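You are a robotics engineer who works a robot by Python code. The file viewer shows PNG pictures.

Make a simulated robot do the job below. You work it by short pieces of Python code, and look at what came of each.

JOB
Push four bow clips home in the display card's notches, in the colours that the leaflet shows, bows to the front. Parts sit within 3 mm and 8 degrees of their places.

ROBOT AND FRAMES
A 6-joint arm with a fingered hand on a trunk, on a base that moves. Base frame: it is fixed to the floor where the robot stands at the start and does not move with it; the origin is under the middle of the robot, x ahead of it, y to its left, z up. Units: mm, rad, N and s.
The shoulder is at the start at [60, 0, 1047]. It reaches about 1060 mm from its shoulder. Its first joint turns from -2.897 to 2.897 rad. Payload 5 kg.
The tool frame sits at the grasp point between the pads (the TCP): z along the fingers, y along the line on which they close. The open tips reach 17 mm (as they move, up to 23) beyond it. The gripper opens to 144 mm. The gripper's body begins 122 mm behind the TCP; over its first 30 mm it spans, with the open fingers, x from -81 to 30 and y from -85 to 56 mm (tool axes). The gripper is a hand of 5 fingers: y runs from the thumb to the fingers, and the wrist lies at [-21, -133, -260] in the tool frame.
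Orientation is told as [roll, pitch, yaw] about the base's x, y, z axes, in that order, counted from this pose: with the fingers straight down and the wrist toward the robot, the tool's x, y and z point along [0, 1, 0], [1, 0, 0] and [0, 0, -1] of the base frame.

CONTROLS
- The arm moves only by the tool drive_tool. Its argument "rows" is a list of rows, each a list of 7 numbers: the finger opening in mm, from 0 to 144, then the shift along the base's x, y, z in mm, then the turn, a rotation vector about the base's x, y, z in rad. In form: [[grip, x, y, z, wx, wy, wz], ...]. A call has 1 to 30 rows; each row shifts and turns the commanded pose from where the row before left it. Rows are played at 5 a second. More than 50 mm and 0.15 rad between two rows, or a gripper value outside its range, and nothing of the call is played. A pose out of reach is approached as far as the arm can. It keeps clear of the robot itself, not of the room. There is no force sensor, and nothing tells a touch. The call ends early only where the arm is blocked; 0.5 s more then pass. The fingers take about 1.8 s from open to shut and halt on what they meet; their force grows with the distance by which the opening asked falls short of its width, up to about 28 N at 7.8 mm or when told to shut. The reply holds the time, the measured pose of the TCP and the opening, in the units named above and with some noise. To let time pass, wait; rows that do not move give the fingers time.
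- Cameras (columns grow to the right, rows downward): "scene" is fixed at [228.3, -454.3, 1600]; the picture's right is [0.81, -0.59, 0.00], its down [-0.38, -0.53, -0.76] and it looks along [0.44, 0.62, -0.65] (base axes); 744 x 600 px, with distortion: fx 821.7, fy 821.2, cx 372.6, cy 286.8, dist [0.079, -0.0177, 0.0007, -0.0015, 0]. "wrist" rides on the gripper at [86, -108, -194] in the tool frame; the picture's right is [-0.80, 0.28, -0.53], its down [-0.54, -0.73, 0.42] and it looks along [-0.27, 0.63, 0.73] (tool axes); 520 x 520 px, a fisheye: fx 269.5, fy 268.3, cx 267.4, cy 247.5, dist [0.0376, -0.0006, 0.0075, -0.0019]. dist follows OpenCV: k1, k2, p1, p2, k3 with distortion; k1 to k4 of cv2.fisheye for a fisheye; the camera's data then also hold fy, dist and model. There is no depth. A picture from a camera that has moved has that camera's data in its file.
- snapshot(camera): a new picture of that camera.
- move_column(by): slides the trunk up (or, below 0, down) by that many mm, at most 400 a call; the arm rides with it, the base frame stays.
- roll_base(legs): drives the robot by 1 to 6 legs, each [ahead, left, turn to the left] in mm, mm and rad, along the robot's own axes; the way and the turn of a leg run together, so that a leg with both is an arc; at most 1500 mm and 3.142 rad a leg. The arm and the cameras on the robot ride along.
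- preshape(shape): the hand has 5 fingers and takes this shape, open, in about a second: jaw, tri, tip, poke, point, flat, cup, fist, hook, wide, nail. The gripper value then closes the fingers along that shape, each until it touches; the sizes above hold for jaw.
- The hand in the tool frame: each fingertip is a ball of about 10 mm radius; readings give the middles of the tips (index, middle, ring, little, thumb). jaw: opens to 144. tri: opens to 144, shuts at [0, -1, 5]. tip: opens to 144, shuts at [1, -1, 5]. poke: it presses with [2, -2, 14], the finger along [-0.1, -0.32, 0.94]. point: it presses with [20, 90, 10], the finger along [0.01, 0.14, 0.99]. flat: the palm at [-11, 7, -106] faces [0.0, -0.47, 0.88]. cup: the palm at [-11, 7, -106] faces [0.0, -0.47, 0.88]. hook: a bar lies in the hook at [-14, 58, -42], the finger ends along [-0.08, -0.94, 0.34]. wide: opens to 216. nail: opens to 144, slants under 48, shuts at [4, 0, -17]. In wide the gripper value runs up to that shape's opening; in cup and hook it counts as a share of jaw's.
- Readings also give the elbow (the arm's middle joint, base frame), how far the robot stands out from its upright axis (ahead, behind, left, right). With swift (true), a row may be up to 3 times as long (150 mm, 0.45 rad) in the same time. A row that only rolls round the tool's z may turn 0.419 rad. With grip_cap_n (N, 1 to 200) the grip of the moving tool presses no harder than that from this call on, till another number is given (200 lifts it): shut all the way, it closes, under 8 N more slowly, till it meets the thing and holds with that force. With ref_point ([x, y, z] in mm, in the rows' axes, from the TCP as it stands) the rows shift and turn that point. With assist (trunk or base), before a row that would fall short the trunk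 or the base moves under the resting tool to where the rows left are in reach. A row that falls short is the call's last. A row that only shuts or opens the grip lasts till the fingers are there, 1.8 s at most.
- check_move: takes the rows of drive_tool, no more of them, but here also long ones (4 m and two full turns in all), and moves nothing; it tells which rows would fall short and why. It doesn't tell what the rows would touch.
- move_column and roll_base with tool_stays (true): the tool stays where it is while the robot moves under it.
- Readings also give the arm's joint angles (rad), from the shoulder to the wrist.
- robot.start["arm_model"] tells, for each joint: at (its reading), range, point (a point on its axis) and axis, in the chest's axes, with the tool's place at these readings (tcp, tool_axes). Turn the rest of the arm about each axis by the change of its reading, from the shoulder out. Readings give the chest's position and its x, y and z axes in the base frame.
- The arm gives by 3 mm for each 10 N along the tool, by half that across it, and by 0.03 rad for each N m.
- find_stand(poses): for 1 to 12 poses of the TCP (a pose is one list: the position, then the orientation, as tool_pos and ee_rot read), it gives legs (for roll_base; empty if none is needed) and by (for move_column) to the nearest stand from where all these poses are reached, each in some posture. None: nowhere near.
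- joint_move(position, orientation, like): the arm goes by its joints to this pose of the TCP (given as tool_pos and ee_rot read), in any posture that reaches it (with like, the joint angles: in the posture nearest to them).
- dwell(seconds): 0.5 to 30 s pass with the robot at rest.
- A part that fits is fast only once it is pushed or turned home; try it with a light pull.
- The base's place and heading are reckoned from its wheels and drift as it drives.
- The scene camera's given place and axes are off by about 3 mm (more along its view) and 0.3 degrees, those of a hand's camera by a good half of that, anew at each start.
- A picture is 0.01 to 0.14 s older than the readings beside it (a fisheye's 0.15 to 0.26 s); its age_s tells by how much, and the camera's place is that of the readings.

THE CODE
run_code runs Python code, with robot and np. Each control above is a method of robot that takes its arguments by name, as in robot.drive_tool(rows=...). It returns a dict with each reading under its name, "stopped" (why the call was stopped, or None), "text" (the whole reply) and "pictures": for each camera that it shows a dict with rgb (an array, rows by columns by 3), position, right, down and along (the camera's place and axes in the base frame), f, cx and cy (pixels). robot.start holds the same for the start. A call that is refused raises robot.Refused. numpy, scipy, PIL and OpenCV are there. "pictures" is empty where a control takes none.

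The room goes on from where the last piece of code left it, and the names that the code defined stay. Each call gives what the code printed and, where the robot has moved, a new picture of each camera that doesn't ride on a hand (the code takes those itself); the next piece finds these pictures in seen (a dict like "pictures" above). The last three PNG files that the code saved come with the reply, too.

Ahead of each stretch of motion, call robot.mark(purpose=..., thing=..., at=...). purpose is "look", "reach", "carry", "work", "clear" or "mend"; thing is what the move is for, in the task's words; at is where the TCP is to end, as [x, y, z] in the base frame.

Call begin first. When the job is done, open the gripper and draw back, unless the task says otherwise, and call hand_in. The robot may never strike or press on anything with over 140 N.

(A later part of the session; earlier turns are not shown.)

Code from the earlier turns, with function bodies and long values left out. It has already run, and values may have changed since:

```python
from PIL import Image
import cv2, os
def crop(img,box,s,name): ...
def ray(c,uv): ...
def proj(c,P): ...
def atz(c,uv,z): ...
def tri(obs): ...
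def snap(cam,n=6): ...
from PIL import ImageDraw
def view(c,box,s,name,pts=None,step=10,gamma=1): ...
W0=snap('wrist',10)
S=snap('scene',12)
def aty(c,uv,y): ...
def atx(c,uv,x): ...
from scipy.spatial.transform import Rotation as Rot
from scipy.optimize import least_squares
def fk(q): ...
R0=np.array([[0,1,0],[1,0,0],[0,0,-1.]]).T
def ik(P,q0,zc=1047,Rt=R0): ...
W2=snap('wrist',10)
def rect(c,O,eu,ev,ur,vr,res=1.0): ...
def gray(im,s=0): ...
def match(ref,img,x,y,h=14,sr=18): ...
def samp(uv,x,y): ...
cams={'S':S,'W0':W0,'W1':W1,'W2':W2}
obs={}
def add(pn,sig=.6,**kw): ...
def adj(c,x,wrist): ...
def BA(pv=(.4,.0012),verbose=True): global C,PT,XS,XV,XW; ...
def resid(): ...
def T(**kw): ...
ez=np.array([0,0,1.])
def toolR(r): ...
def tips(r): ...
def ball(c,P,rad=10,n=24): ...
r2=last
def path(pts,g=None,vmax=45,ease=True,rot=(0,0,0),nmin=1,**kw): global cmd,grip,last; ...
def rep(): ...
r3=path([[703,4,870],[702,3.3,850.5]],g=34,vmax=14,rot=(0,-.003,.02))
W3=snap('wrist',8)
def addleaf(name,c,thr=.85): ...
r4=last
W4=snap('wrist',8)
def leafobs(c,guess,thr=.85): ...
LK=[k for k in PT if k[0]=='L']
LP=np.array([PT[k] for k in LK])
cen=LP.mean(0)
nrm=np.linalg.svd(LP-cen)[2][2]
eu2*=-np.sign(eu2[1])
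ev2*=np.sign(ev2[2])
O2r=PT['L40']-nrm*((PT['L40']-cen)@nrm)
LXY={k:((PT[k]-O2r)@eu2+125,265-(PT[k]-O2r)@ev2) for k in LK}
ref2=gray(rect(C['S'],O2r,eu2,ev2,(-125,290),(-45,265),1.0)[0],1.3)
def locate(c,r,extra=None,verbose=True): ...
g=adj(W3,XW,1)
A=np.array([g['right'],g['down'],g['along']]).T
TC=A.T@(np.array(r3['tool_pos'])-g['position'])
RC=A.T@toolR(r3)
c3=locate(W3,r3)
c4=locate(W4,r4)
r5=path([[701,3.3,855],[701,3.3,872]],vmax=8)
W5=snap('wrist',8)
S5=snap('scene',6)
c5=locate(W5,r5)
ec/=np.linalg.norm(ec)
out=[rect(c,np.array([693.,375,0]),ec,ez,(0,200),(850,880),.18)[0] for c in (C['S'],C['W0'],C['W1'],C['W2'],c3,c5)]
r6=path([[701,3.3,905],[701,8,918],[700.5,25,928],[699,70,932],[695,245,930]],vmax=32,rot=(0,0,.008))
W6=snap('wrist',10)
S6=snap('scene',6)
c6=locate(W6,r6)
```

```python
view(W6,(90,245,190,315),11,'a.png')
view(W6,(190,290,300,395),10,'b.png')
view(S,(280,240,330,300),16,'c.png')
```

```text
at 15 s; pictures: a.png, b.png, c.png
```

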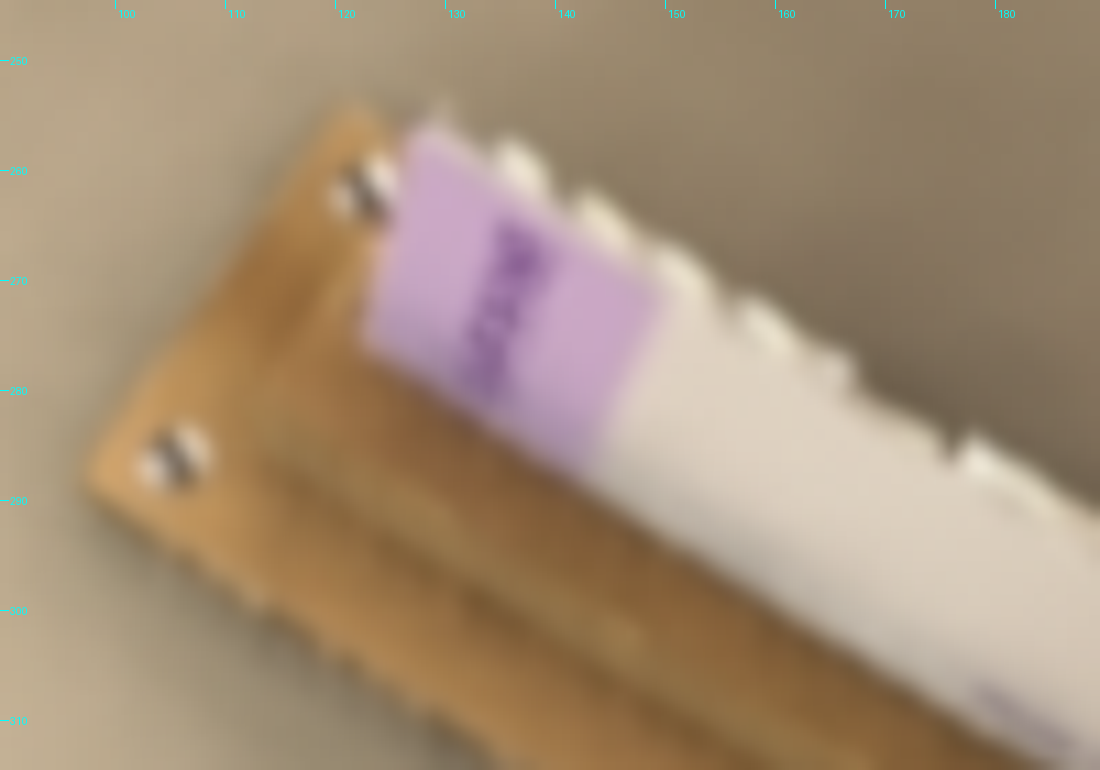

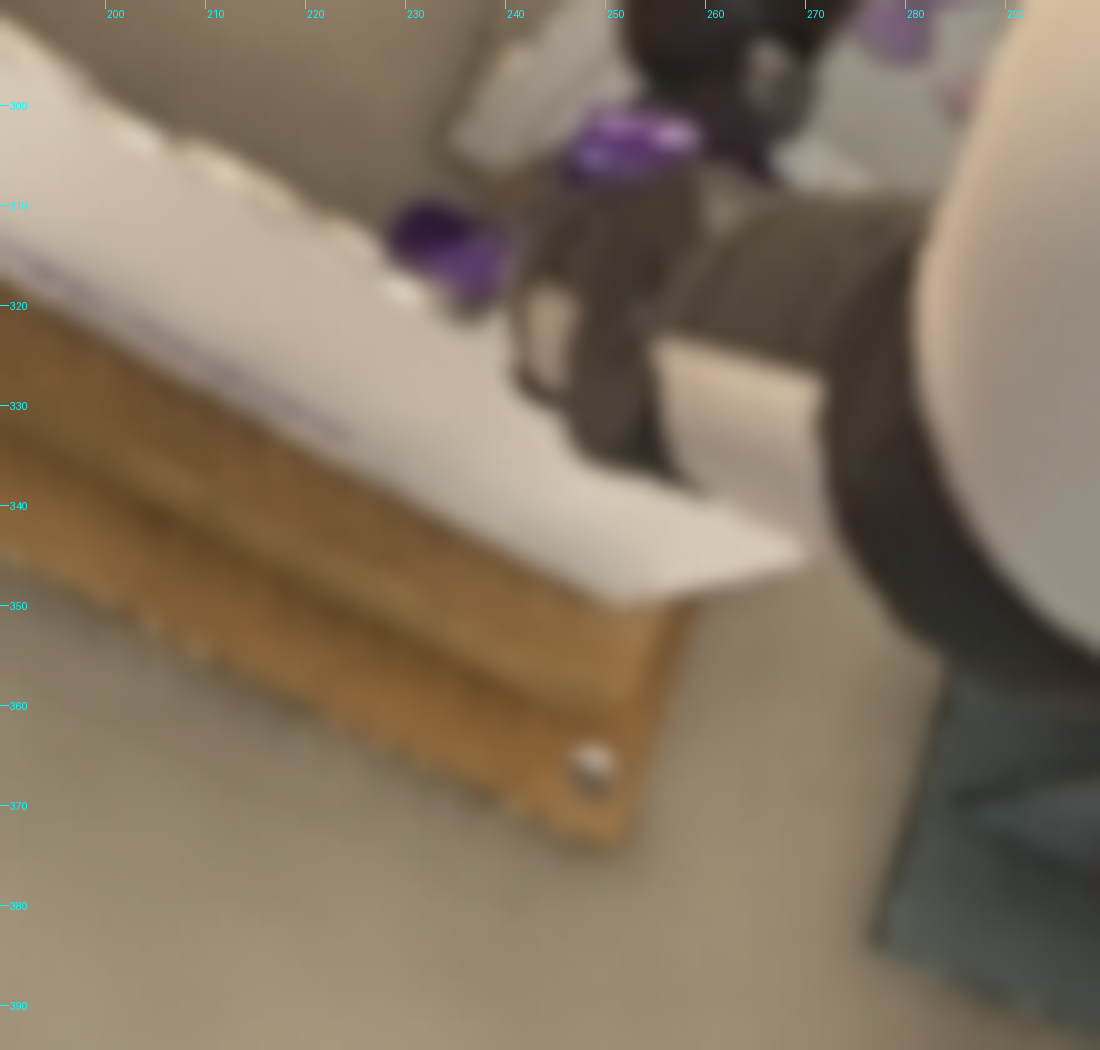

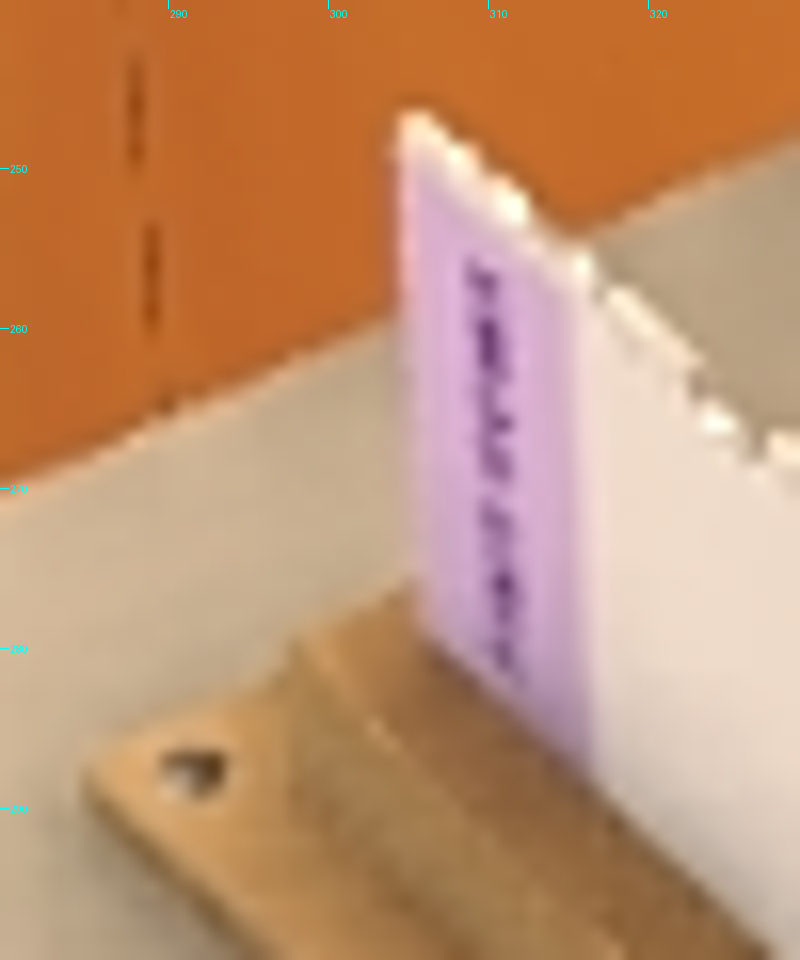

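```python
cams['W6']=W6;cams['W4']=W4;cams['W5']=W5
for nm,c in (('W6',c6),('W4',c4),('W5',c5)):
    ks,Q=leafobs(c,c)
    for k,q in zip(ks,Q): obs[k][nm]=(q,.35)
    print(nm,ks if nm=='W6' else len(ks))
add('screwF',.4,W6=(248.7,366.4))
add('screwFL',.4,S=(291.5,287.6),W6=(105.4,286.2))
add('cardBR',W6=(251.5,350))
add('railFL',.8,W6=(276.5,384.3))
add('cardBL',S=(305.5,278.8),W6=(122.2,275.8))
add('bandB',S=(316.5,288.3),W6=(141.8,287.7))
add('bandT',S=(315.4,258),W6=(150,271.3))
add('cardTLf',S=(304.3,248),W6=(127.8,256))
add('cardTRf',.8,S=(384,319),W6=(270.5,345),W2=(80.3,218.5),W1=(70.3,158))
BA(pv=(.5,.002))
for k in PT:
    if k[0]!='L': print(k,{c:(proj(C[c],PT[k])-o[0]).round(1).tolist() for c,o in obs[k].items()})
```

```text
W6 ['L1', 'L2', 'L8', 'L29', 'L34', 'L35', 'L41']
W4 25
W5 26
S [-3.4745e+00  4.9010e-01  1.4461e+00 -9.0000e-04 -2.9000e-03 -4.6000e-03] 
W [ 8.3610e-01 -3.1120e-01  1.3035e+00 -9.0000e-04 -1.5000e-03  1.7000e-03] 
 [[ 2.6430e-01  2.2520e-01 -1.1030e-01 -3.0000e-04  1.0000e-03  3.0000e-04]
 [-1.8220e-01 -5.0040e-01  4.1030e-01  1.4000e-03  0.0000e+00 -6.0000e-04]
 [ 1.0230e-01  1.1126e+00  9.2500e-02 -5.1000e-03  3.0000e-04 -1.0000e-03]
 [-1.2000e-03 -7.3700e-01  4.5840e-01  1.8000e-03 -6.0000e-04  5.0000e-04]
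 [ 2.8000e-03  4.7300e-02  1.4740e-01 -6.0000e-04 -1.1000e-03  5.0000e-04]
 [ 2.5400e-01 -1.4150e-01 -3.3110e-01  1.1000e-03 -0.0000e+00  1.6000e-03]
 [-3.1630e-01 -5.2300e-02 -5.8570e-01  1.1000e-03 -6.0000e-04 -2.0000e-04]]
S 52 0.11
W0 37 0.11
W1 43 0.22
W2 25 0.23
W3 20 0.09
W6 16 0.82
W4 25 0.06
W5 26 0.07
screwF [680.1 169.2 789.2]
screwB [720.3 170.2 789.1]
cardBR [697.8 181.8 807.3]
railFL [676.5 115.2 785.4]
railFR [ 683.5 -152.6  785.2]
screwFL [673.5 382.1 791.3]
cardBL [691.7 370.4 807.7]
bandB [693.4 342.9 807.3]
bandT [693.5 342.1 864.6]
cardTLf [692.5 369.5 866.1]
cardTRf [700.4 184.5 861.1]
screwF {'S': [0.0, -0.1], 'W1': [0.1, -0.0], 'W2': [0.1, -0.0], 'W6': [-0.2, 0.3]}
screwB {'S': [0.3, 0.0], 'W1': [-0.4, -0.1], 'W2': [-0.0, 0.1]}
cardBR {'S': [-0.4, 0.4], 'W0': [-0.1, 0.2], 'W1': [-0.1, -0.2], 'W2': [0.1, -0.2], 'W6': [0.3, -0.2]}
railFL {'S': [0.0, 0.1], 'W0': [0.1, 0.2], 'W1': [-0.4, -0.0], 'W2': [-0.1, 0.1], 'W6': [0.4, -0.4]}
railFR {'S': [-0.4, 0.2], 'W0': [0.6, -0.0], 'W1': [0.1, -0.3]}
screwFL {'S': [0.2, -0.1], 'W6': [-0.1, 0.1]}
cardBL {'S': [0.0, -0.0], 'W6': [-0.0, 0.0]}
bandB {'S': [-0.0, 0.0], 'W6': [0.0, -0.0]}
bandT {'S': [-0.3, 0.2], 'W6': [0.2, -0.2]}
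cardTLf {'S': [-0.0, 0.0], 'W6': [0.0, -0.0]}
cardTRf {'S': [0.1, 0.3], 'W6': [2.7, -3.7], 'W2': [-1.5, -0.1], 'W1': [-0.0, 1.9]}
at 15 s; pictures: none, as the robot has not moved
```

```python
del obs['cardTRf']['W6']
BA(pv=(.5,.002),verbose=False)
for k in PT:
    if k[0]!='L': print(k,PT[k].round(1))
def tcp_of(c):
    A=np.array([c['right'],c['down'],c['along']]).T
    return c['position']+A@TC, A@RC
for k in ('W3','W4','W5','W6'): t,R=tcp_of(C[k]);print(k,t.round(1),Rot.from_matrix(R@R0.T).as_euler('xyz').round(4))
def strip(cs,O,eu,ev,ur,vr,res,name,gamma=1,gu=10,gv=5):
    out=[]
    for c in cs:
        im=rect(c,np.array(O,float),eu,ev,ur,vr,res)[0];im=Image.fromarray((255*(im/255.)**gamma).astype(np.uint8));d=ImageDraw.Draw(im)
        for u in np.arange(np.ceil(ur[0]/gu)*gu,ur[1],gu):
            x=(u-ur[0])/res;d.line([x,0,x,7],fill=(0,255,255));d.text((x+2,3),'%g'%u,fill=(0,255,255))
            for v in np.arange(np.ceil(vr[0]/gv)*gv,vr[1],gv):
                y=(vr[1]-v)/res;d.rectangle([x,y,x+1,y+1],fill=(0,200,0))
        for v in np.arange(np.ceil(vr[0]/gv)*gv,vr[1],gv):
            y=(vr[1]-v)/res;d.line([0,y,7,y],fill=(0,255,255));d.text((9,y-5),'%g'%v,fill=(0,255,255))
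        out.append(np.array(im))
    Image.fromarray(np.vstack(out)).save(name)
ec=np.array([0.031,-1,0]);ec/=np.linalg.norm(ec);nc=np.array([1,0.031,0]);nc/=np.linalg.norm(nc)
OC=np.array([700.2,169.7,0])   # on the card's middle plane
strip([C[k] for k in ('S','W0','W1','W2','W3','W6')],OC,ec,ez,(-210,0),(853,880),.18,'a.png')
er=np.array([0.026,-1,0]);er/=np.linalg.norm(er);nr=np.array([1,0.026,0]);nr/=np.linalg.norm(nr)
strip([C[k] for k in ('S','W1','W2','W3','W5')],[703.5,0,858.7],er,nr,(-115,25),(-15,10),.12,'b.png',gamma=.8)
strip([C[k] for k in ('S','W0','W1','W2','W3','W5')],[703.5,0,0],er,ez,(-120,160),(838,868),.24,'c.png',gamma=.8)
```

```text
screwF [680.1 169.2 789.2]
screwB [720.2 170.1 789.2]
cardBR [697.8 181.8 807.4]
railFL [676.5 115.2 785.5]
railFR [ 683.4 -152.6  785.2]
screwFL [673.4 382.1 791.4]
cardBL [691.6 370.4 807.8]
bandB [693.4 342.9 807.4]
bandT [693.4 342.1 864.7]
cardTLf [692.5 369.5 866.1]
cardTRf [698.6 181.5 866.4]
W3 [703.1   1.5 851. ] [0.0005 0.0018 0.0184]
W4 [701.8   0.9 851.5] [0.0007 0.0028 0.016 ]
W5 [7.021e+02 7.000e-01 8.724e+02] [0.0009 0.003  0.0168]
W6 [696.1 242.  930.4] [ 0.0035 -0.0029  0.0314]
at 15 s; pictures: a.png, b.png, c.png
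```

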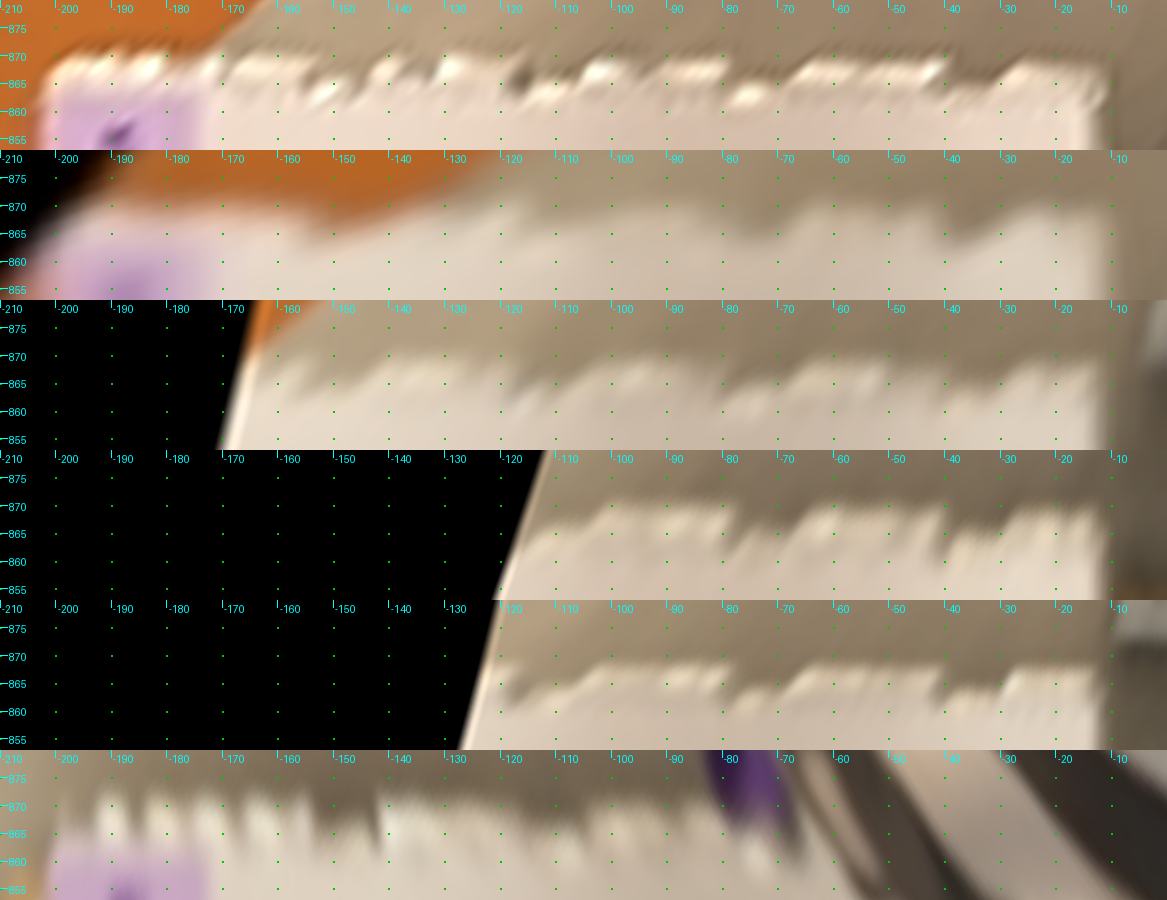

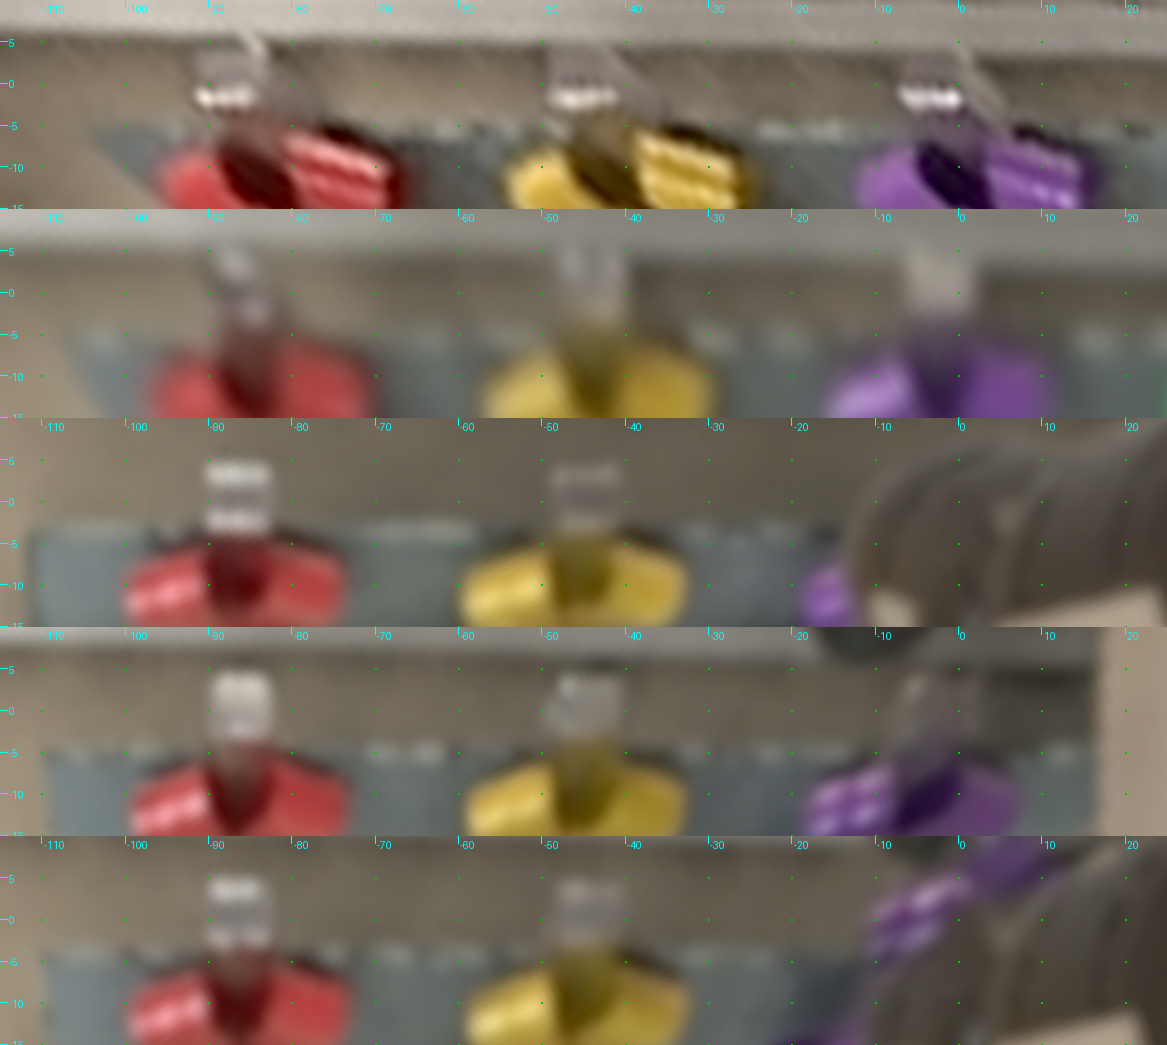

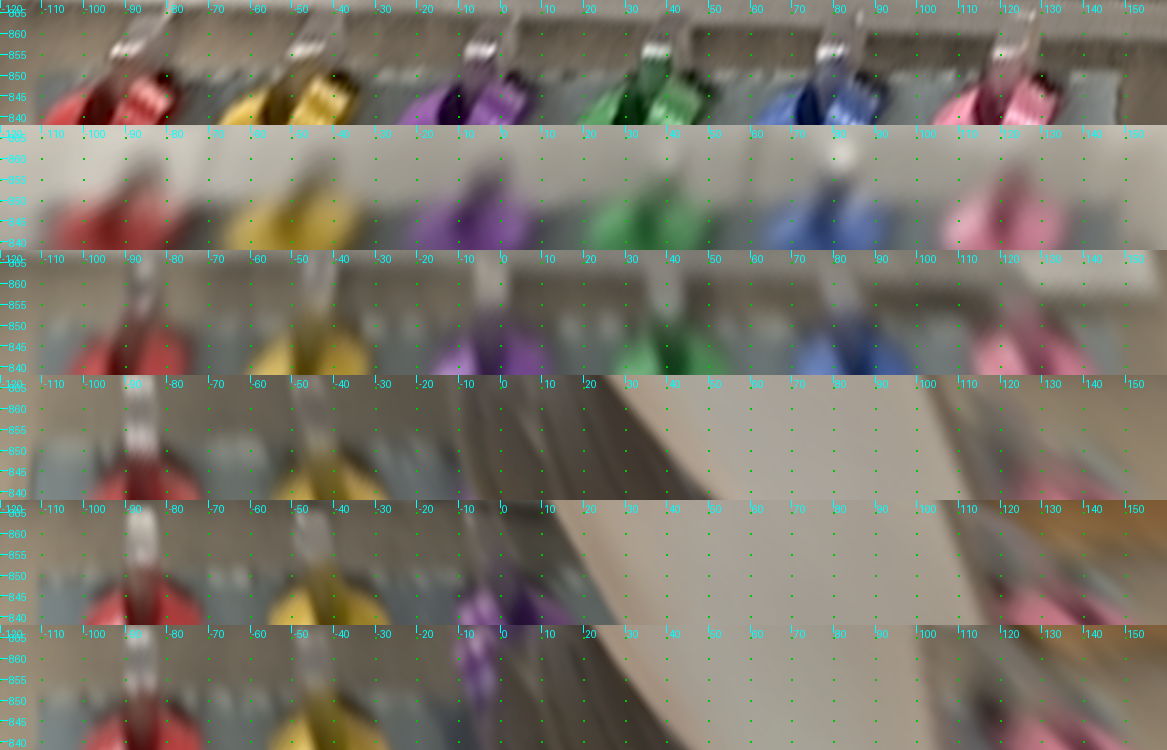

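```python
LK=[k for k in PT if k[0]=='L']
NU=[-148.3,-110.5,-72.7,-34.9];NOTCH=[OC+u*ec for u in NU];print(np.round(NOTCH,1))
r7=path([[693,305,922],[692.5,319.2,912]],vmax=26,rot=(0,.004,0))
W7=snap('wrist',10);S7=snap('scene',8)
c7=locate(W7,r7)
pts=proj(c7,[PT[k] for k in ('screwF','screwFL','cardBL','bandB','bandT','cardTLf','cardBR')]);print(pts.round(1))
view(W7,(140,240,320,400),6,'a.png',pts=pts)
view(S7,(290,215,380,315),10,'b.png')
```

```text
[[695.6 317.9   0. ]
 [696.8 280.1   0. ]
 [697.9 242.4   0. ]
 [699.1 204.6   0. ]]
cmd [692.5 319.2 912. ] got [692.0, 317.1, 912.5] [-0.003, 0.0, 0.031] gap 8.7 tips [1.9, 16.4, 6.3] [1.5, -14.9, 2.9] stopped None t 15.9
1 pts rms 0.01 tcp seen [691.9 315.2 913.2] [-0.0038  0.0007  0.0289] read [692.0, 317.1, 912.5] [-0.003, 0.0, 0.031]
[[296.5 382.4]
 [159.  313. ]
 [177.9 302.5]
 [198.3 313.6]
 [217.5 301.7]
 [194.5 287.5]
 [301.2 367. ]]
at 16 s; pictures: scene, a.png, b.png
```

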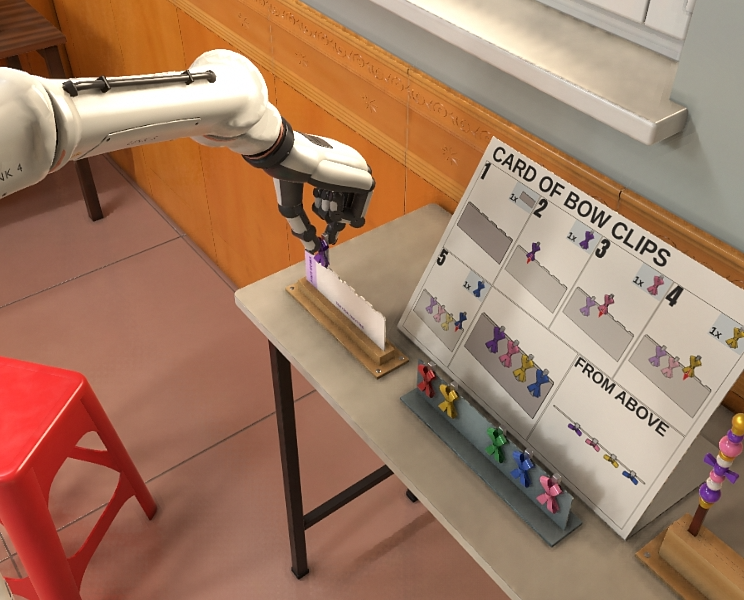

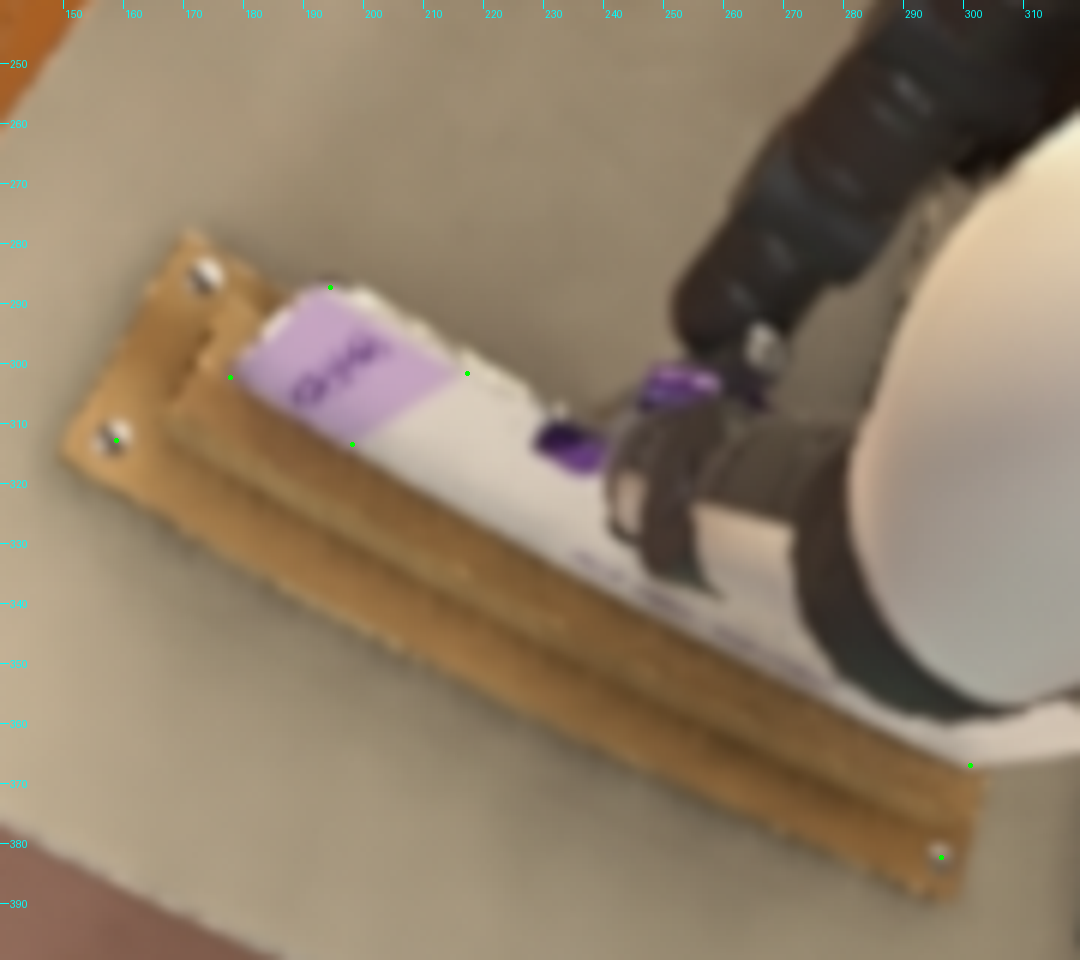

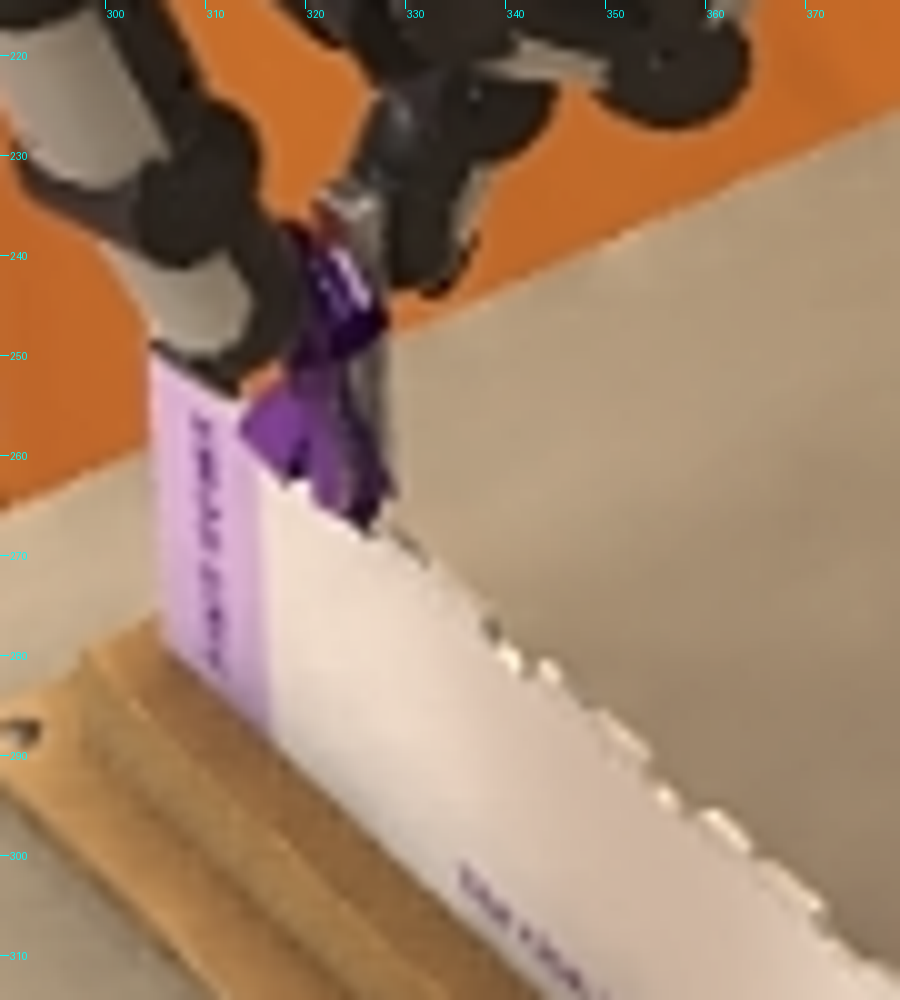

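```python
cams['W7']=W7
view(W7,(145,272,235,325),12,'a.png');view(W7,(270,350,320,395),12,'b.png')
ims=[cv2.resize((255*(c['rgb'][285:335,220:280]/255.)**.7).astype(np.uint8),None,fx=6,fy=6,interpolation=cv2.INTER_CUBIC) for c in (W4,W6,W7)]
Image.fromarray(np.hstack(ims)).save('c.png')
def purple(c):
    im=c['rgb'].astype(float);m=np.clip((np.minimum(im[...,0],im[...,2])-im[...,1])/(im.sum(2)+30)*10-.2,0,1)
    out=[]
    for (u0,v0,u1,v1) in ((222,305,243,323),(243,296,259,310)):
        w=m[v0:v1,u0:u1];V,U=np.mgrid[v0:v1,u0:u1];out+=[(w*U).sum()/w.sum(),(w*V).sum()/w.sum()]
    return np.round(out,2)
for c in (W3,W4,W5,W6,W7):print(purple(c))
```

```text
[236.63 316.3  253.13 306.19]
[235.56 314.71 253.18 304.4 ]
[235.51 314.81 252.44 304.65]
[234.54 314.4  252.29 304.15]
[235.15 314.45 252.51 304.03]
at 16 s; pictures: a.png, b.png, c.png
```

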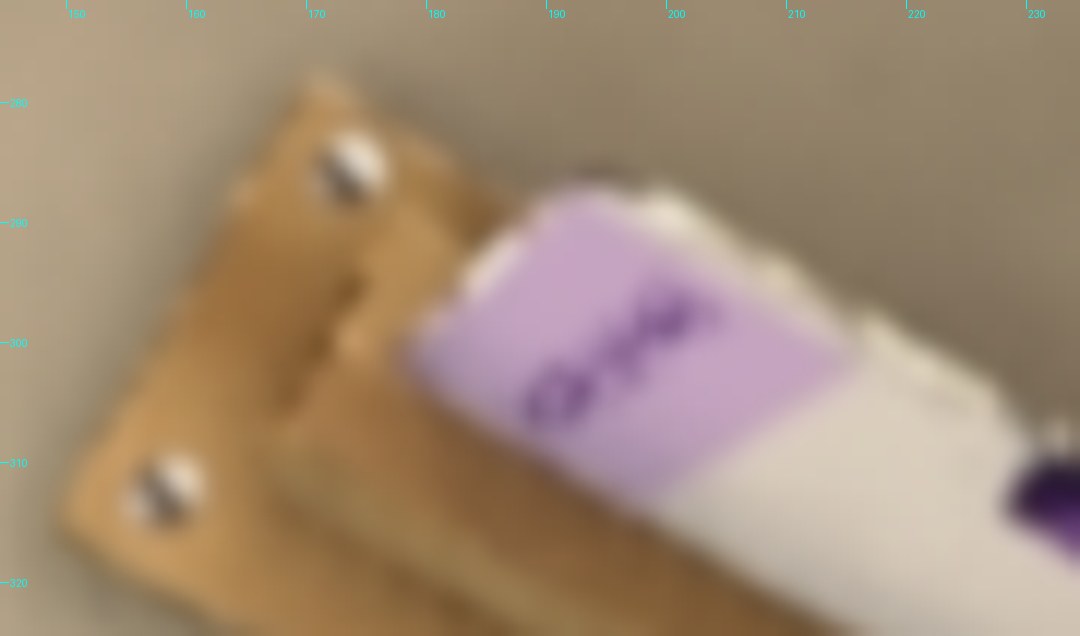

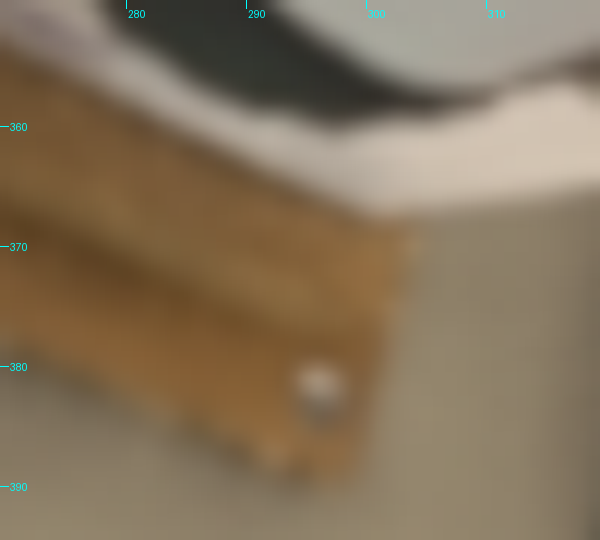

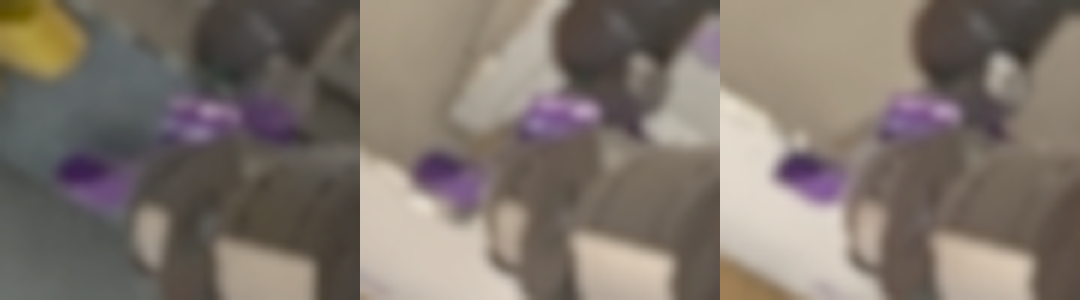

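```python
add('screwF',.4,W7=(296,382.2));add('screwFL',.4,W7=(158.3,312.4));add('screwBL',.4,W6=(122.7,261.7),W7=(173.7,285.6))
add('cardBR',W7=(300.5,367.5));add('cardBL',W7=(177.6,301.7));add('bandB',W7=(197.8,314));add('bandT',W7=(216.3,301.7));add('cardTLf',.8,W7=(193,286.8))
ks,Q=leafobs(c7,c7)
for k,q in zip(ks,Q): obs[k]['W7']=(q,.5)
BA(pv=(.5,.002))
for k in PT:
    if k[0]!='L' and 'W7' in obs[k]: print(k,{c:(proj(C[c],PT[k])-o[0]).round(1).tolist() for c,o in obs[k].items()})
for k in ('W3','W4','W5','W6','W7'): t,R=tcp_of(C[k]);print(k,t.round(1),Rot.from_matrix(R@R0.T).as_euler('xyz').round(4))
strip([C[k] for k in ('S','W6','W7')]+[adj(S7,XS,0)],OC,ec,ez,(-210,-90),(850,890),.12,'a.png')
strip([C[k] for k in ('W2','W3','W5')],[703.5,0,858.5],er,nr,(-115,25),(-15,10),.12,'b.png',gamma=.8)
```

```text
S [-3.4948e+00  3.6150e-01  1.0886e+00 -1.2000e-03 -2.8000e-03 -4.8000e-03] 
W [ 8.0440e-01 -2.9170e-01  1.4051e+00 -1.0000e-03 -1.2000e-03  1.4000e-03] 
 [[ 2.9570e-01  2.7010e-01 -1.6790e-01 -3.0000e-04  1.0000e-03  3.0000e-04]
 [-1.9700e-01 -4.9910e-01  4.0810e-01  1.5000e-03 -1.0000e-04 -5.0000e-04]
 [ 5.5700e-02  1.0874e+00  1.3990e-01 -5.0000e-03  2.0000e-04 -1.0000e-03]
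 [-2.9300e-02 -7.5240e-01  4.9830e-01  1.8000e-03 -8.0000e-04  5.0000e-04]
 [-2.3140e-01 -5.1200e-02  1.6200e-02 -3.0000e-04 -1.6000e-03  9.0000e-04]
 [ 2.2700e-01 -1.5850e-01 -2.9100e-01  1.1000e-03 -2.0000e-04  1.6000e-03]
 [-3.4460e-01 -7.3900e-02 -5.5040e-01  1.2000e-03 -8.0000e-04 -3.0000e-04]
 [ 3.4290e-01  1.3440e-01  3.4500e-02 -7.0000e-04  1.5000e-03 -5.0000e-04]]
S 52 0.15
W0 37 0.11
W1 43 0.16
W2 25 0.11
W3 20 0.09
W6 16 0.17
W4 25 0.06
W5 26 0.07
W7 9 0.22
screwF [680.4 169.3 788.5]
screwB [720.4 170.2 788.7]
cardBR [697.9 181.9 806.7]
railFL [676.7 115.2 784.9]
railFR [ 683.7 -152.8  784.9]
screwFL [673.8 382.7 790.3]
cardBL [692.1 370.9 807. ]
bandB [693.3 343.1 806.9]
bandT [693.6 342.7 863.6]
cardTLf [693.  370.4 864.7]
cardTRf [698.8 181.6 865.9]
screwBL [713.7 383.6 790.6]
screwF {'S': [0.1, -0.1], 'W1': [0.1, -0.0], 'W2': [0.1, -0.1], 'W6': [-0.2, 0.2], 'W7': [-0.0, 0.1]}
cardBR {'S': [-0.5, 0.5], 'W0': [-0.2, 0.2], 'W1': [-0.2, -0.1], 'W2': [0.1, -0.1], 'W6': [0.3, -0.1], 'W7': [0.2, -0.4]}
screwFL {'S': [0.2, -0.0], 'W6': [-0.1, -0.0], 'W7': [0.0, 0.1]}
cardBL {'S': [0.1, -0.1], 'W6': [0.1, -0.2], 'W7': [-0.2, 0.2]}
bandB {'S': [-0.2, 0.1], 'W6': [0.0, 0.2], 'W7': [0.1, -0.4]}
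bandT {'S': [-0.4, 0.4], 'W6': [-0.0, -0.1], 'W7': [0.3, -0.2]}
cardTLf {'S': [-0.0, 0.2], 'W6': [-0.2, -0.2], 'W7': [0.4, 0.1]}
screwBL {'W6': [0.1, -0.1], 'W7': [-0.1, 0.1]}
W3 [703.2   1.5 850.9] [0.0002 0.002  0.0187]
W4 [7.018e+02 8.000e-01 8.513e+02] [0.0003 0.003  0.0163]
W5 [7.022e+02 7.000e-01 8.722e+02] [0.0006 0.0031 0.0171]
W6 [696.2 242.3 930.3] [ 0.0038 -0.0029  0.0317]
W7 [692.1 315.1 913. ] [-0.0047  0.0015  0.0302]
at 16 s; pictures: a.png, b.png
```

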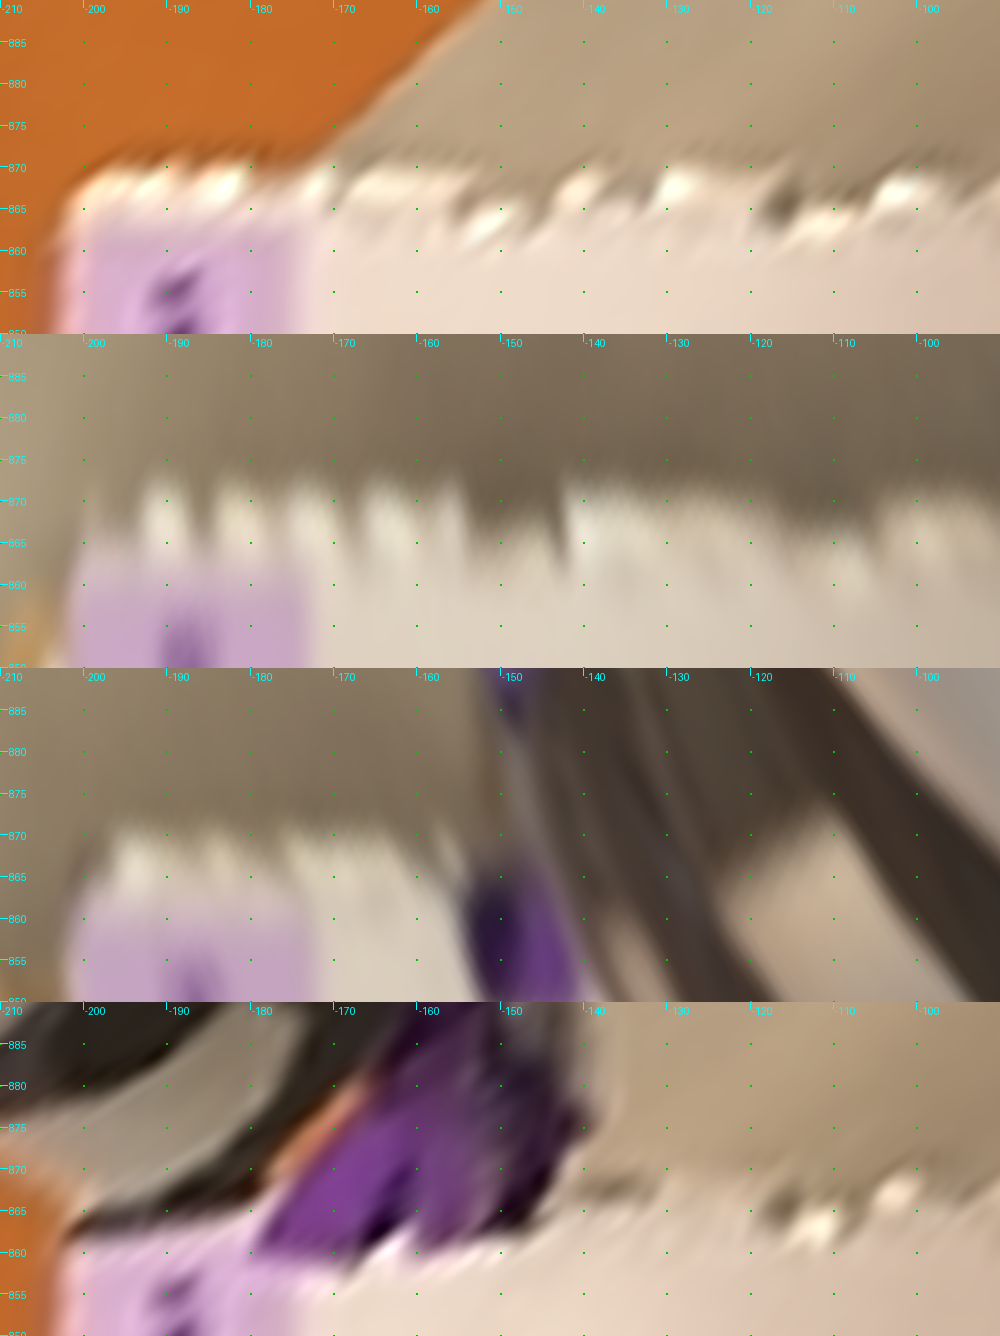

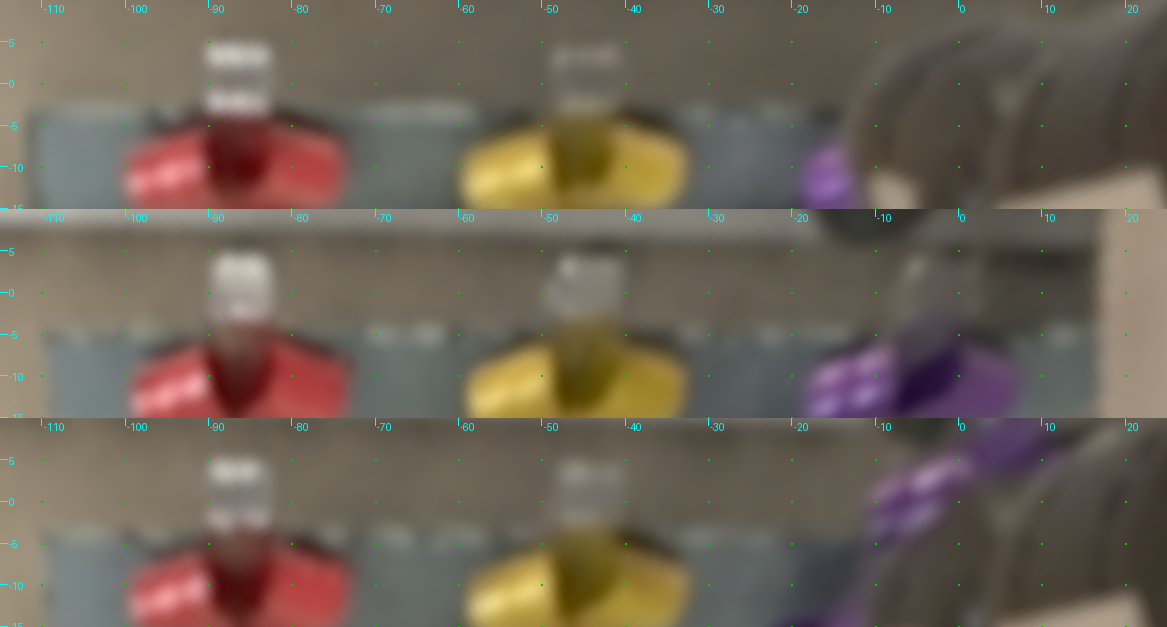

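```python
CF=['screwF','screwFL','screwBL','screwB']
def screwobs(c,g):
    """screw heads: centre of the grey disc against the brown plate"""
    out=[]
    for k in CF:
        P=PT[k];im,uv=rect(dict(g,rgb=c['rgb']),P,ec,nc,(-8,8.01),(-8.01,8),.25)
        if uv.min()<8 or uv.max()>512: continue
        f=im.astype(float);s=(f[...,2]+4)/(f[...,0]+4)
        yy,xx=np.mgrid[:s.shape[0],:s.shape[1]];cx=cy=32.
        for it in range(6):
            rr=np.hypot(xx-cx,yy-cy)*.25;ring=(rr>5.2)&(rr<6)
            if not ring.any(): break
            bg=np.median(s[ring]);lum=f.sum(2);w=np.clip(s-bg-.05,0,None)*(rr<5.2)
            if w.sum()<1e-6: break
            cx=(w*xx).sum()/w.sum();cy=(w*yy).sum()/w.sum()
        if bg<.52 and s[rr<2].mean()>bg+.2 and np.percentile(s[ring],85)<.6 and np.hypot(cx-32,cy-32)<14: out.append((k,samp(uv,cx,cy)))
    return out
for nm in ('W2','W6','W7'):
    print(nm,[(k,(q-obs[k][nm][0]).round(2) if nm in obs[k] else q) for k,q in screwobs(cams[nm],C[nm])])
r8=path([[694.1,320.3,909],[694.1,320.3,904.5]],vmax=4,ease=False)
W8=snap('wrist',10);S8=snap('scene',8)
g=adj(W8,XW,1);so=screwobs(W8,g);print(so)
c8=locate(W8,r8,extra=[(PT[k],q) for k,q in so]);print(purple(W8))
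pts=proj(c8,[PT[k] for k in ('screwF','screwFL','screwBL','cardBL','bandB','bandT','cardTLf','cardBR')])
view(W8,(150,265,310,395),7,'a.png',pts=pts)
view(S8,(295,220,360,295),14,'b.png')
```

```text
W2 [('screwF', array([0.11, 0.13])), ('screwB', array([0.27, 0.07]))]
W6 [('screwF', array([ 0.24, -0.06]))]
W7 [('screwF', array([0.37, 0.21])), ('screwFL', array([ 0.07, -0.04]))]
cmd [694.1 320.3 904.5] got [694.0, 318.9, 904.1] [-0.001, 0.001, 0.031] gap 8.7 tips [1.9, 16.4, 6.3] [2.6, -15.0, 4.3] stopped None t 16.9
[('screwF', array([300.52182007, 384.45626831])), ('screwFL', array([160.37145996, 313.98052979]))]
4 pts rms 0.15 tcp seen [694.3 317.4 905.9] [-0.0021 -0.0008  0.0303] read [694.0, 318.9, 904.1] [-0.001, 0.001, 0.031]
[234.46 313.13 252.04 303.55]
at 17 s; pictures: scene, a.png, b.png
```

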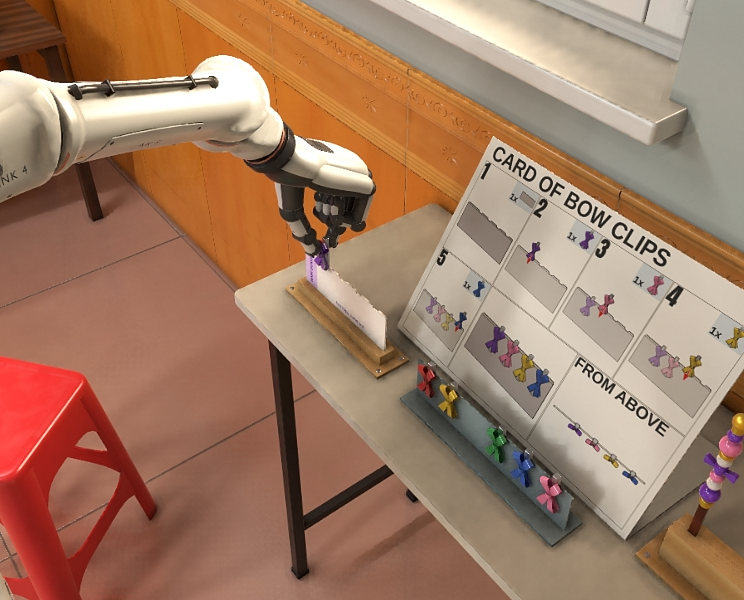

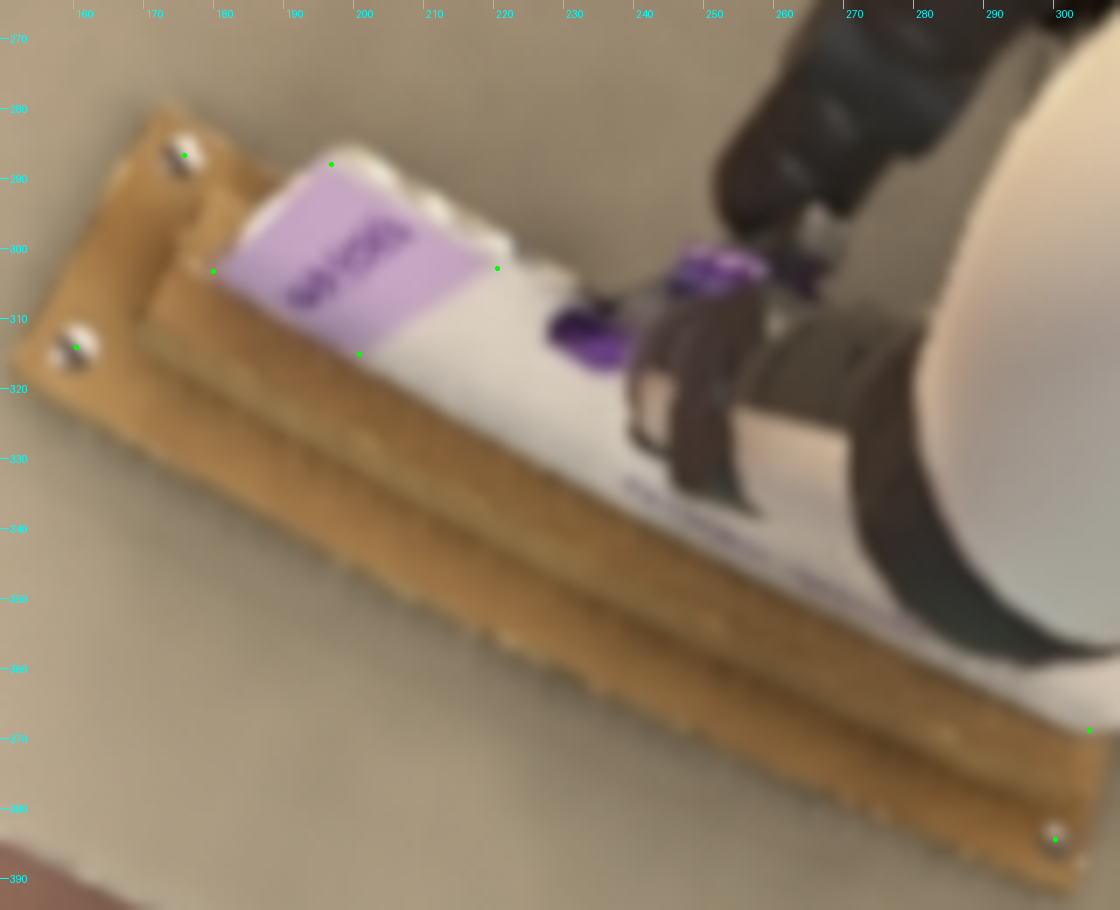

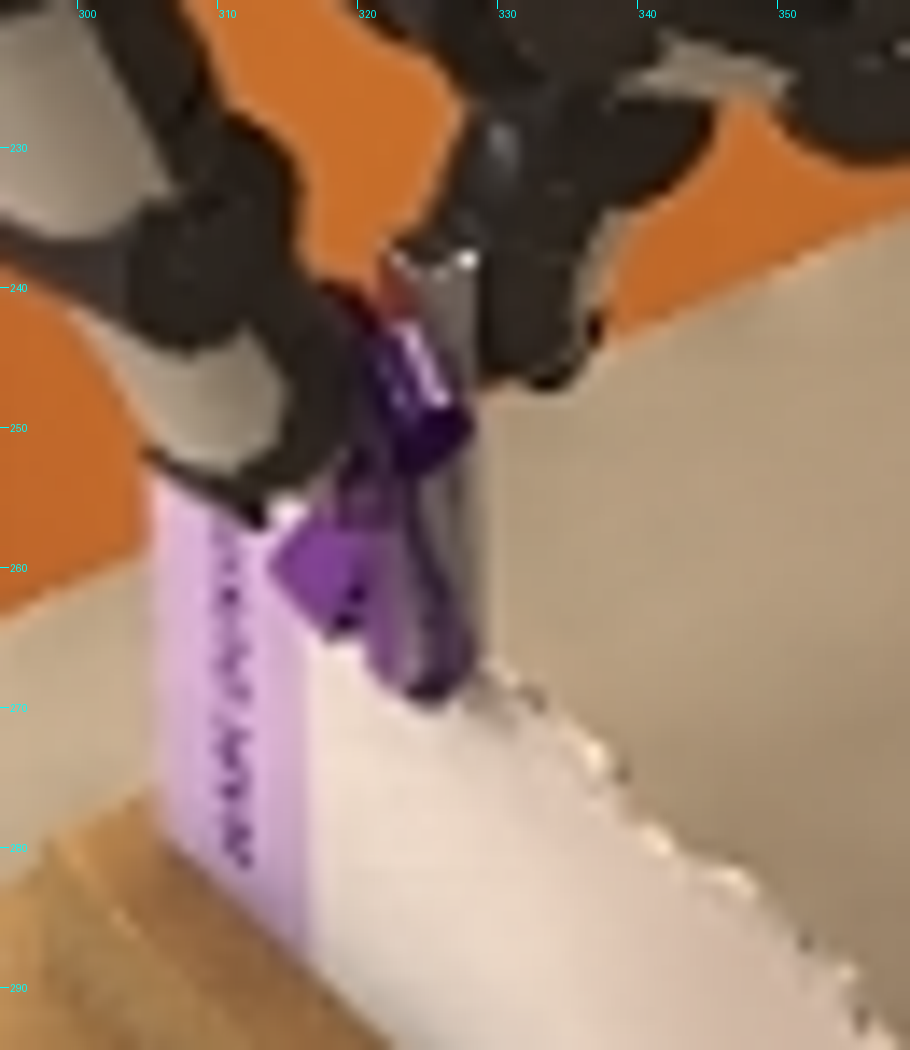

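```python
cS7=adj(S7,XS,0);cS8=adj(S8,XS,0)
strip([cS7,cS8,C['W7'],c8],OC,ec,ez,(-210,0),(840,885),.18,'a.png')
ims=[cv2.resize((255*(c['rgb'][225:285,300:345]/255.)**.6).astype(np.uint8),None,fx=12,fy=12,interpolation=cv2.INTER_CUBIC) for c in (S7,S8)]
Image.fromarray(np.hstack(ims)).save('b.png')
ims=[cv2.resize((255*(c['rgb'][280:335,210:275]/255.)**.6).astype(np.uint8),None,fx=9,fy=9,interpolation=cv2.INTER_CUBIC) for c in (W7,W8)]
Image.fromarray(np.hstack(ims)).save('c.png')
```

```text
at 17 s; pictures: a.png, b.png, c.png
```

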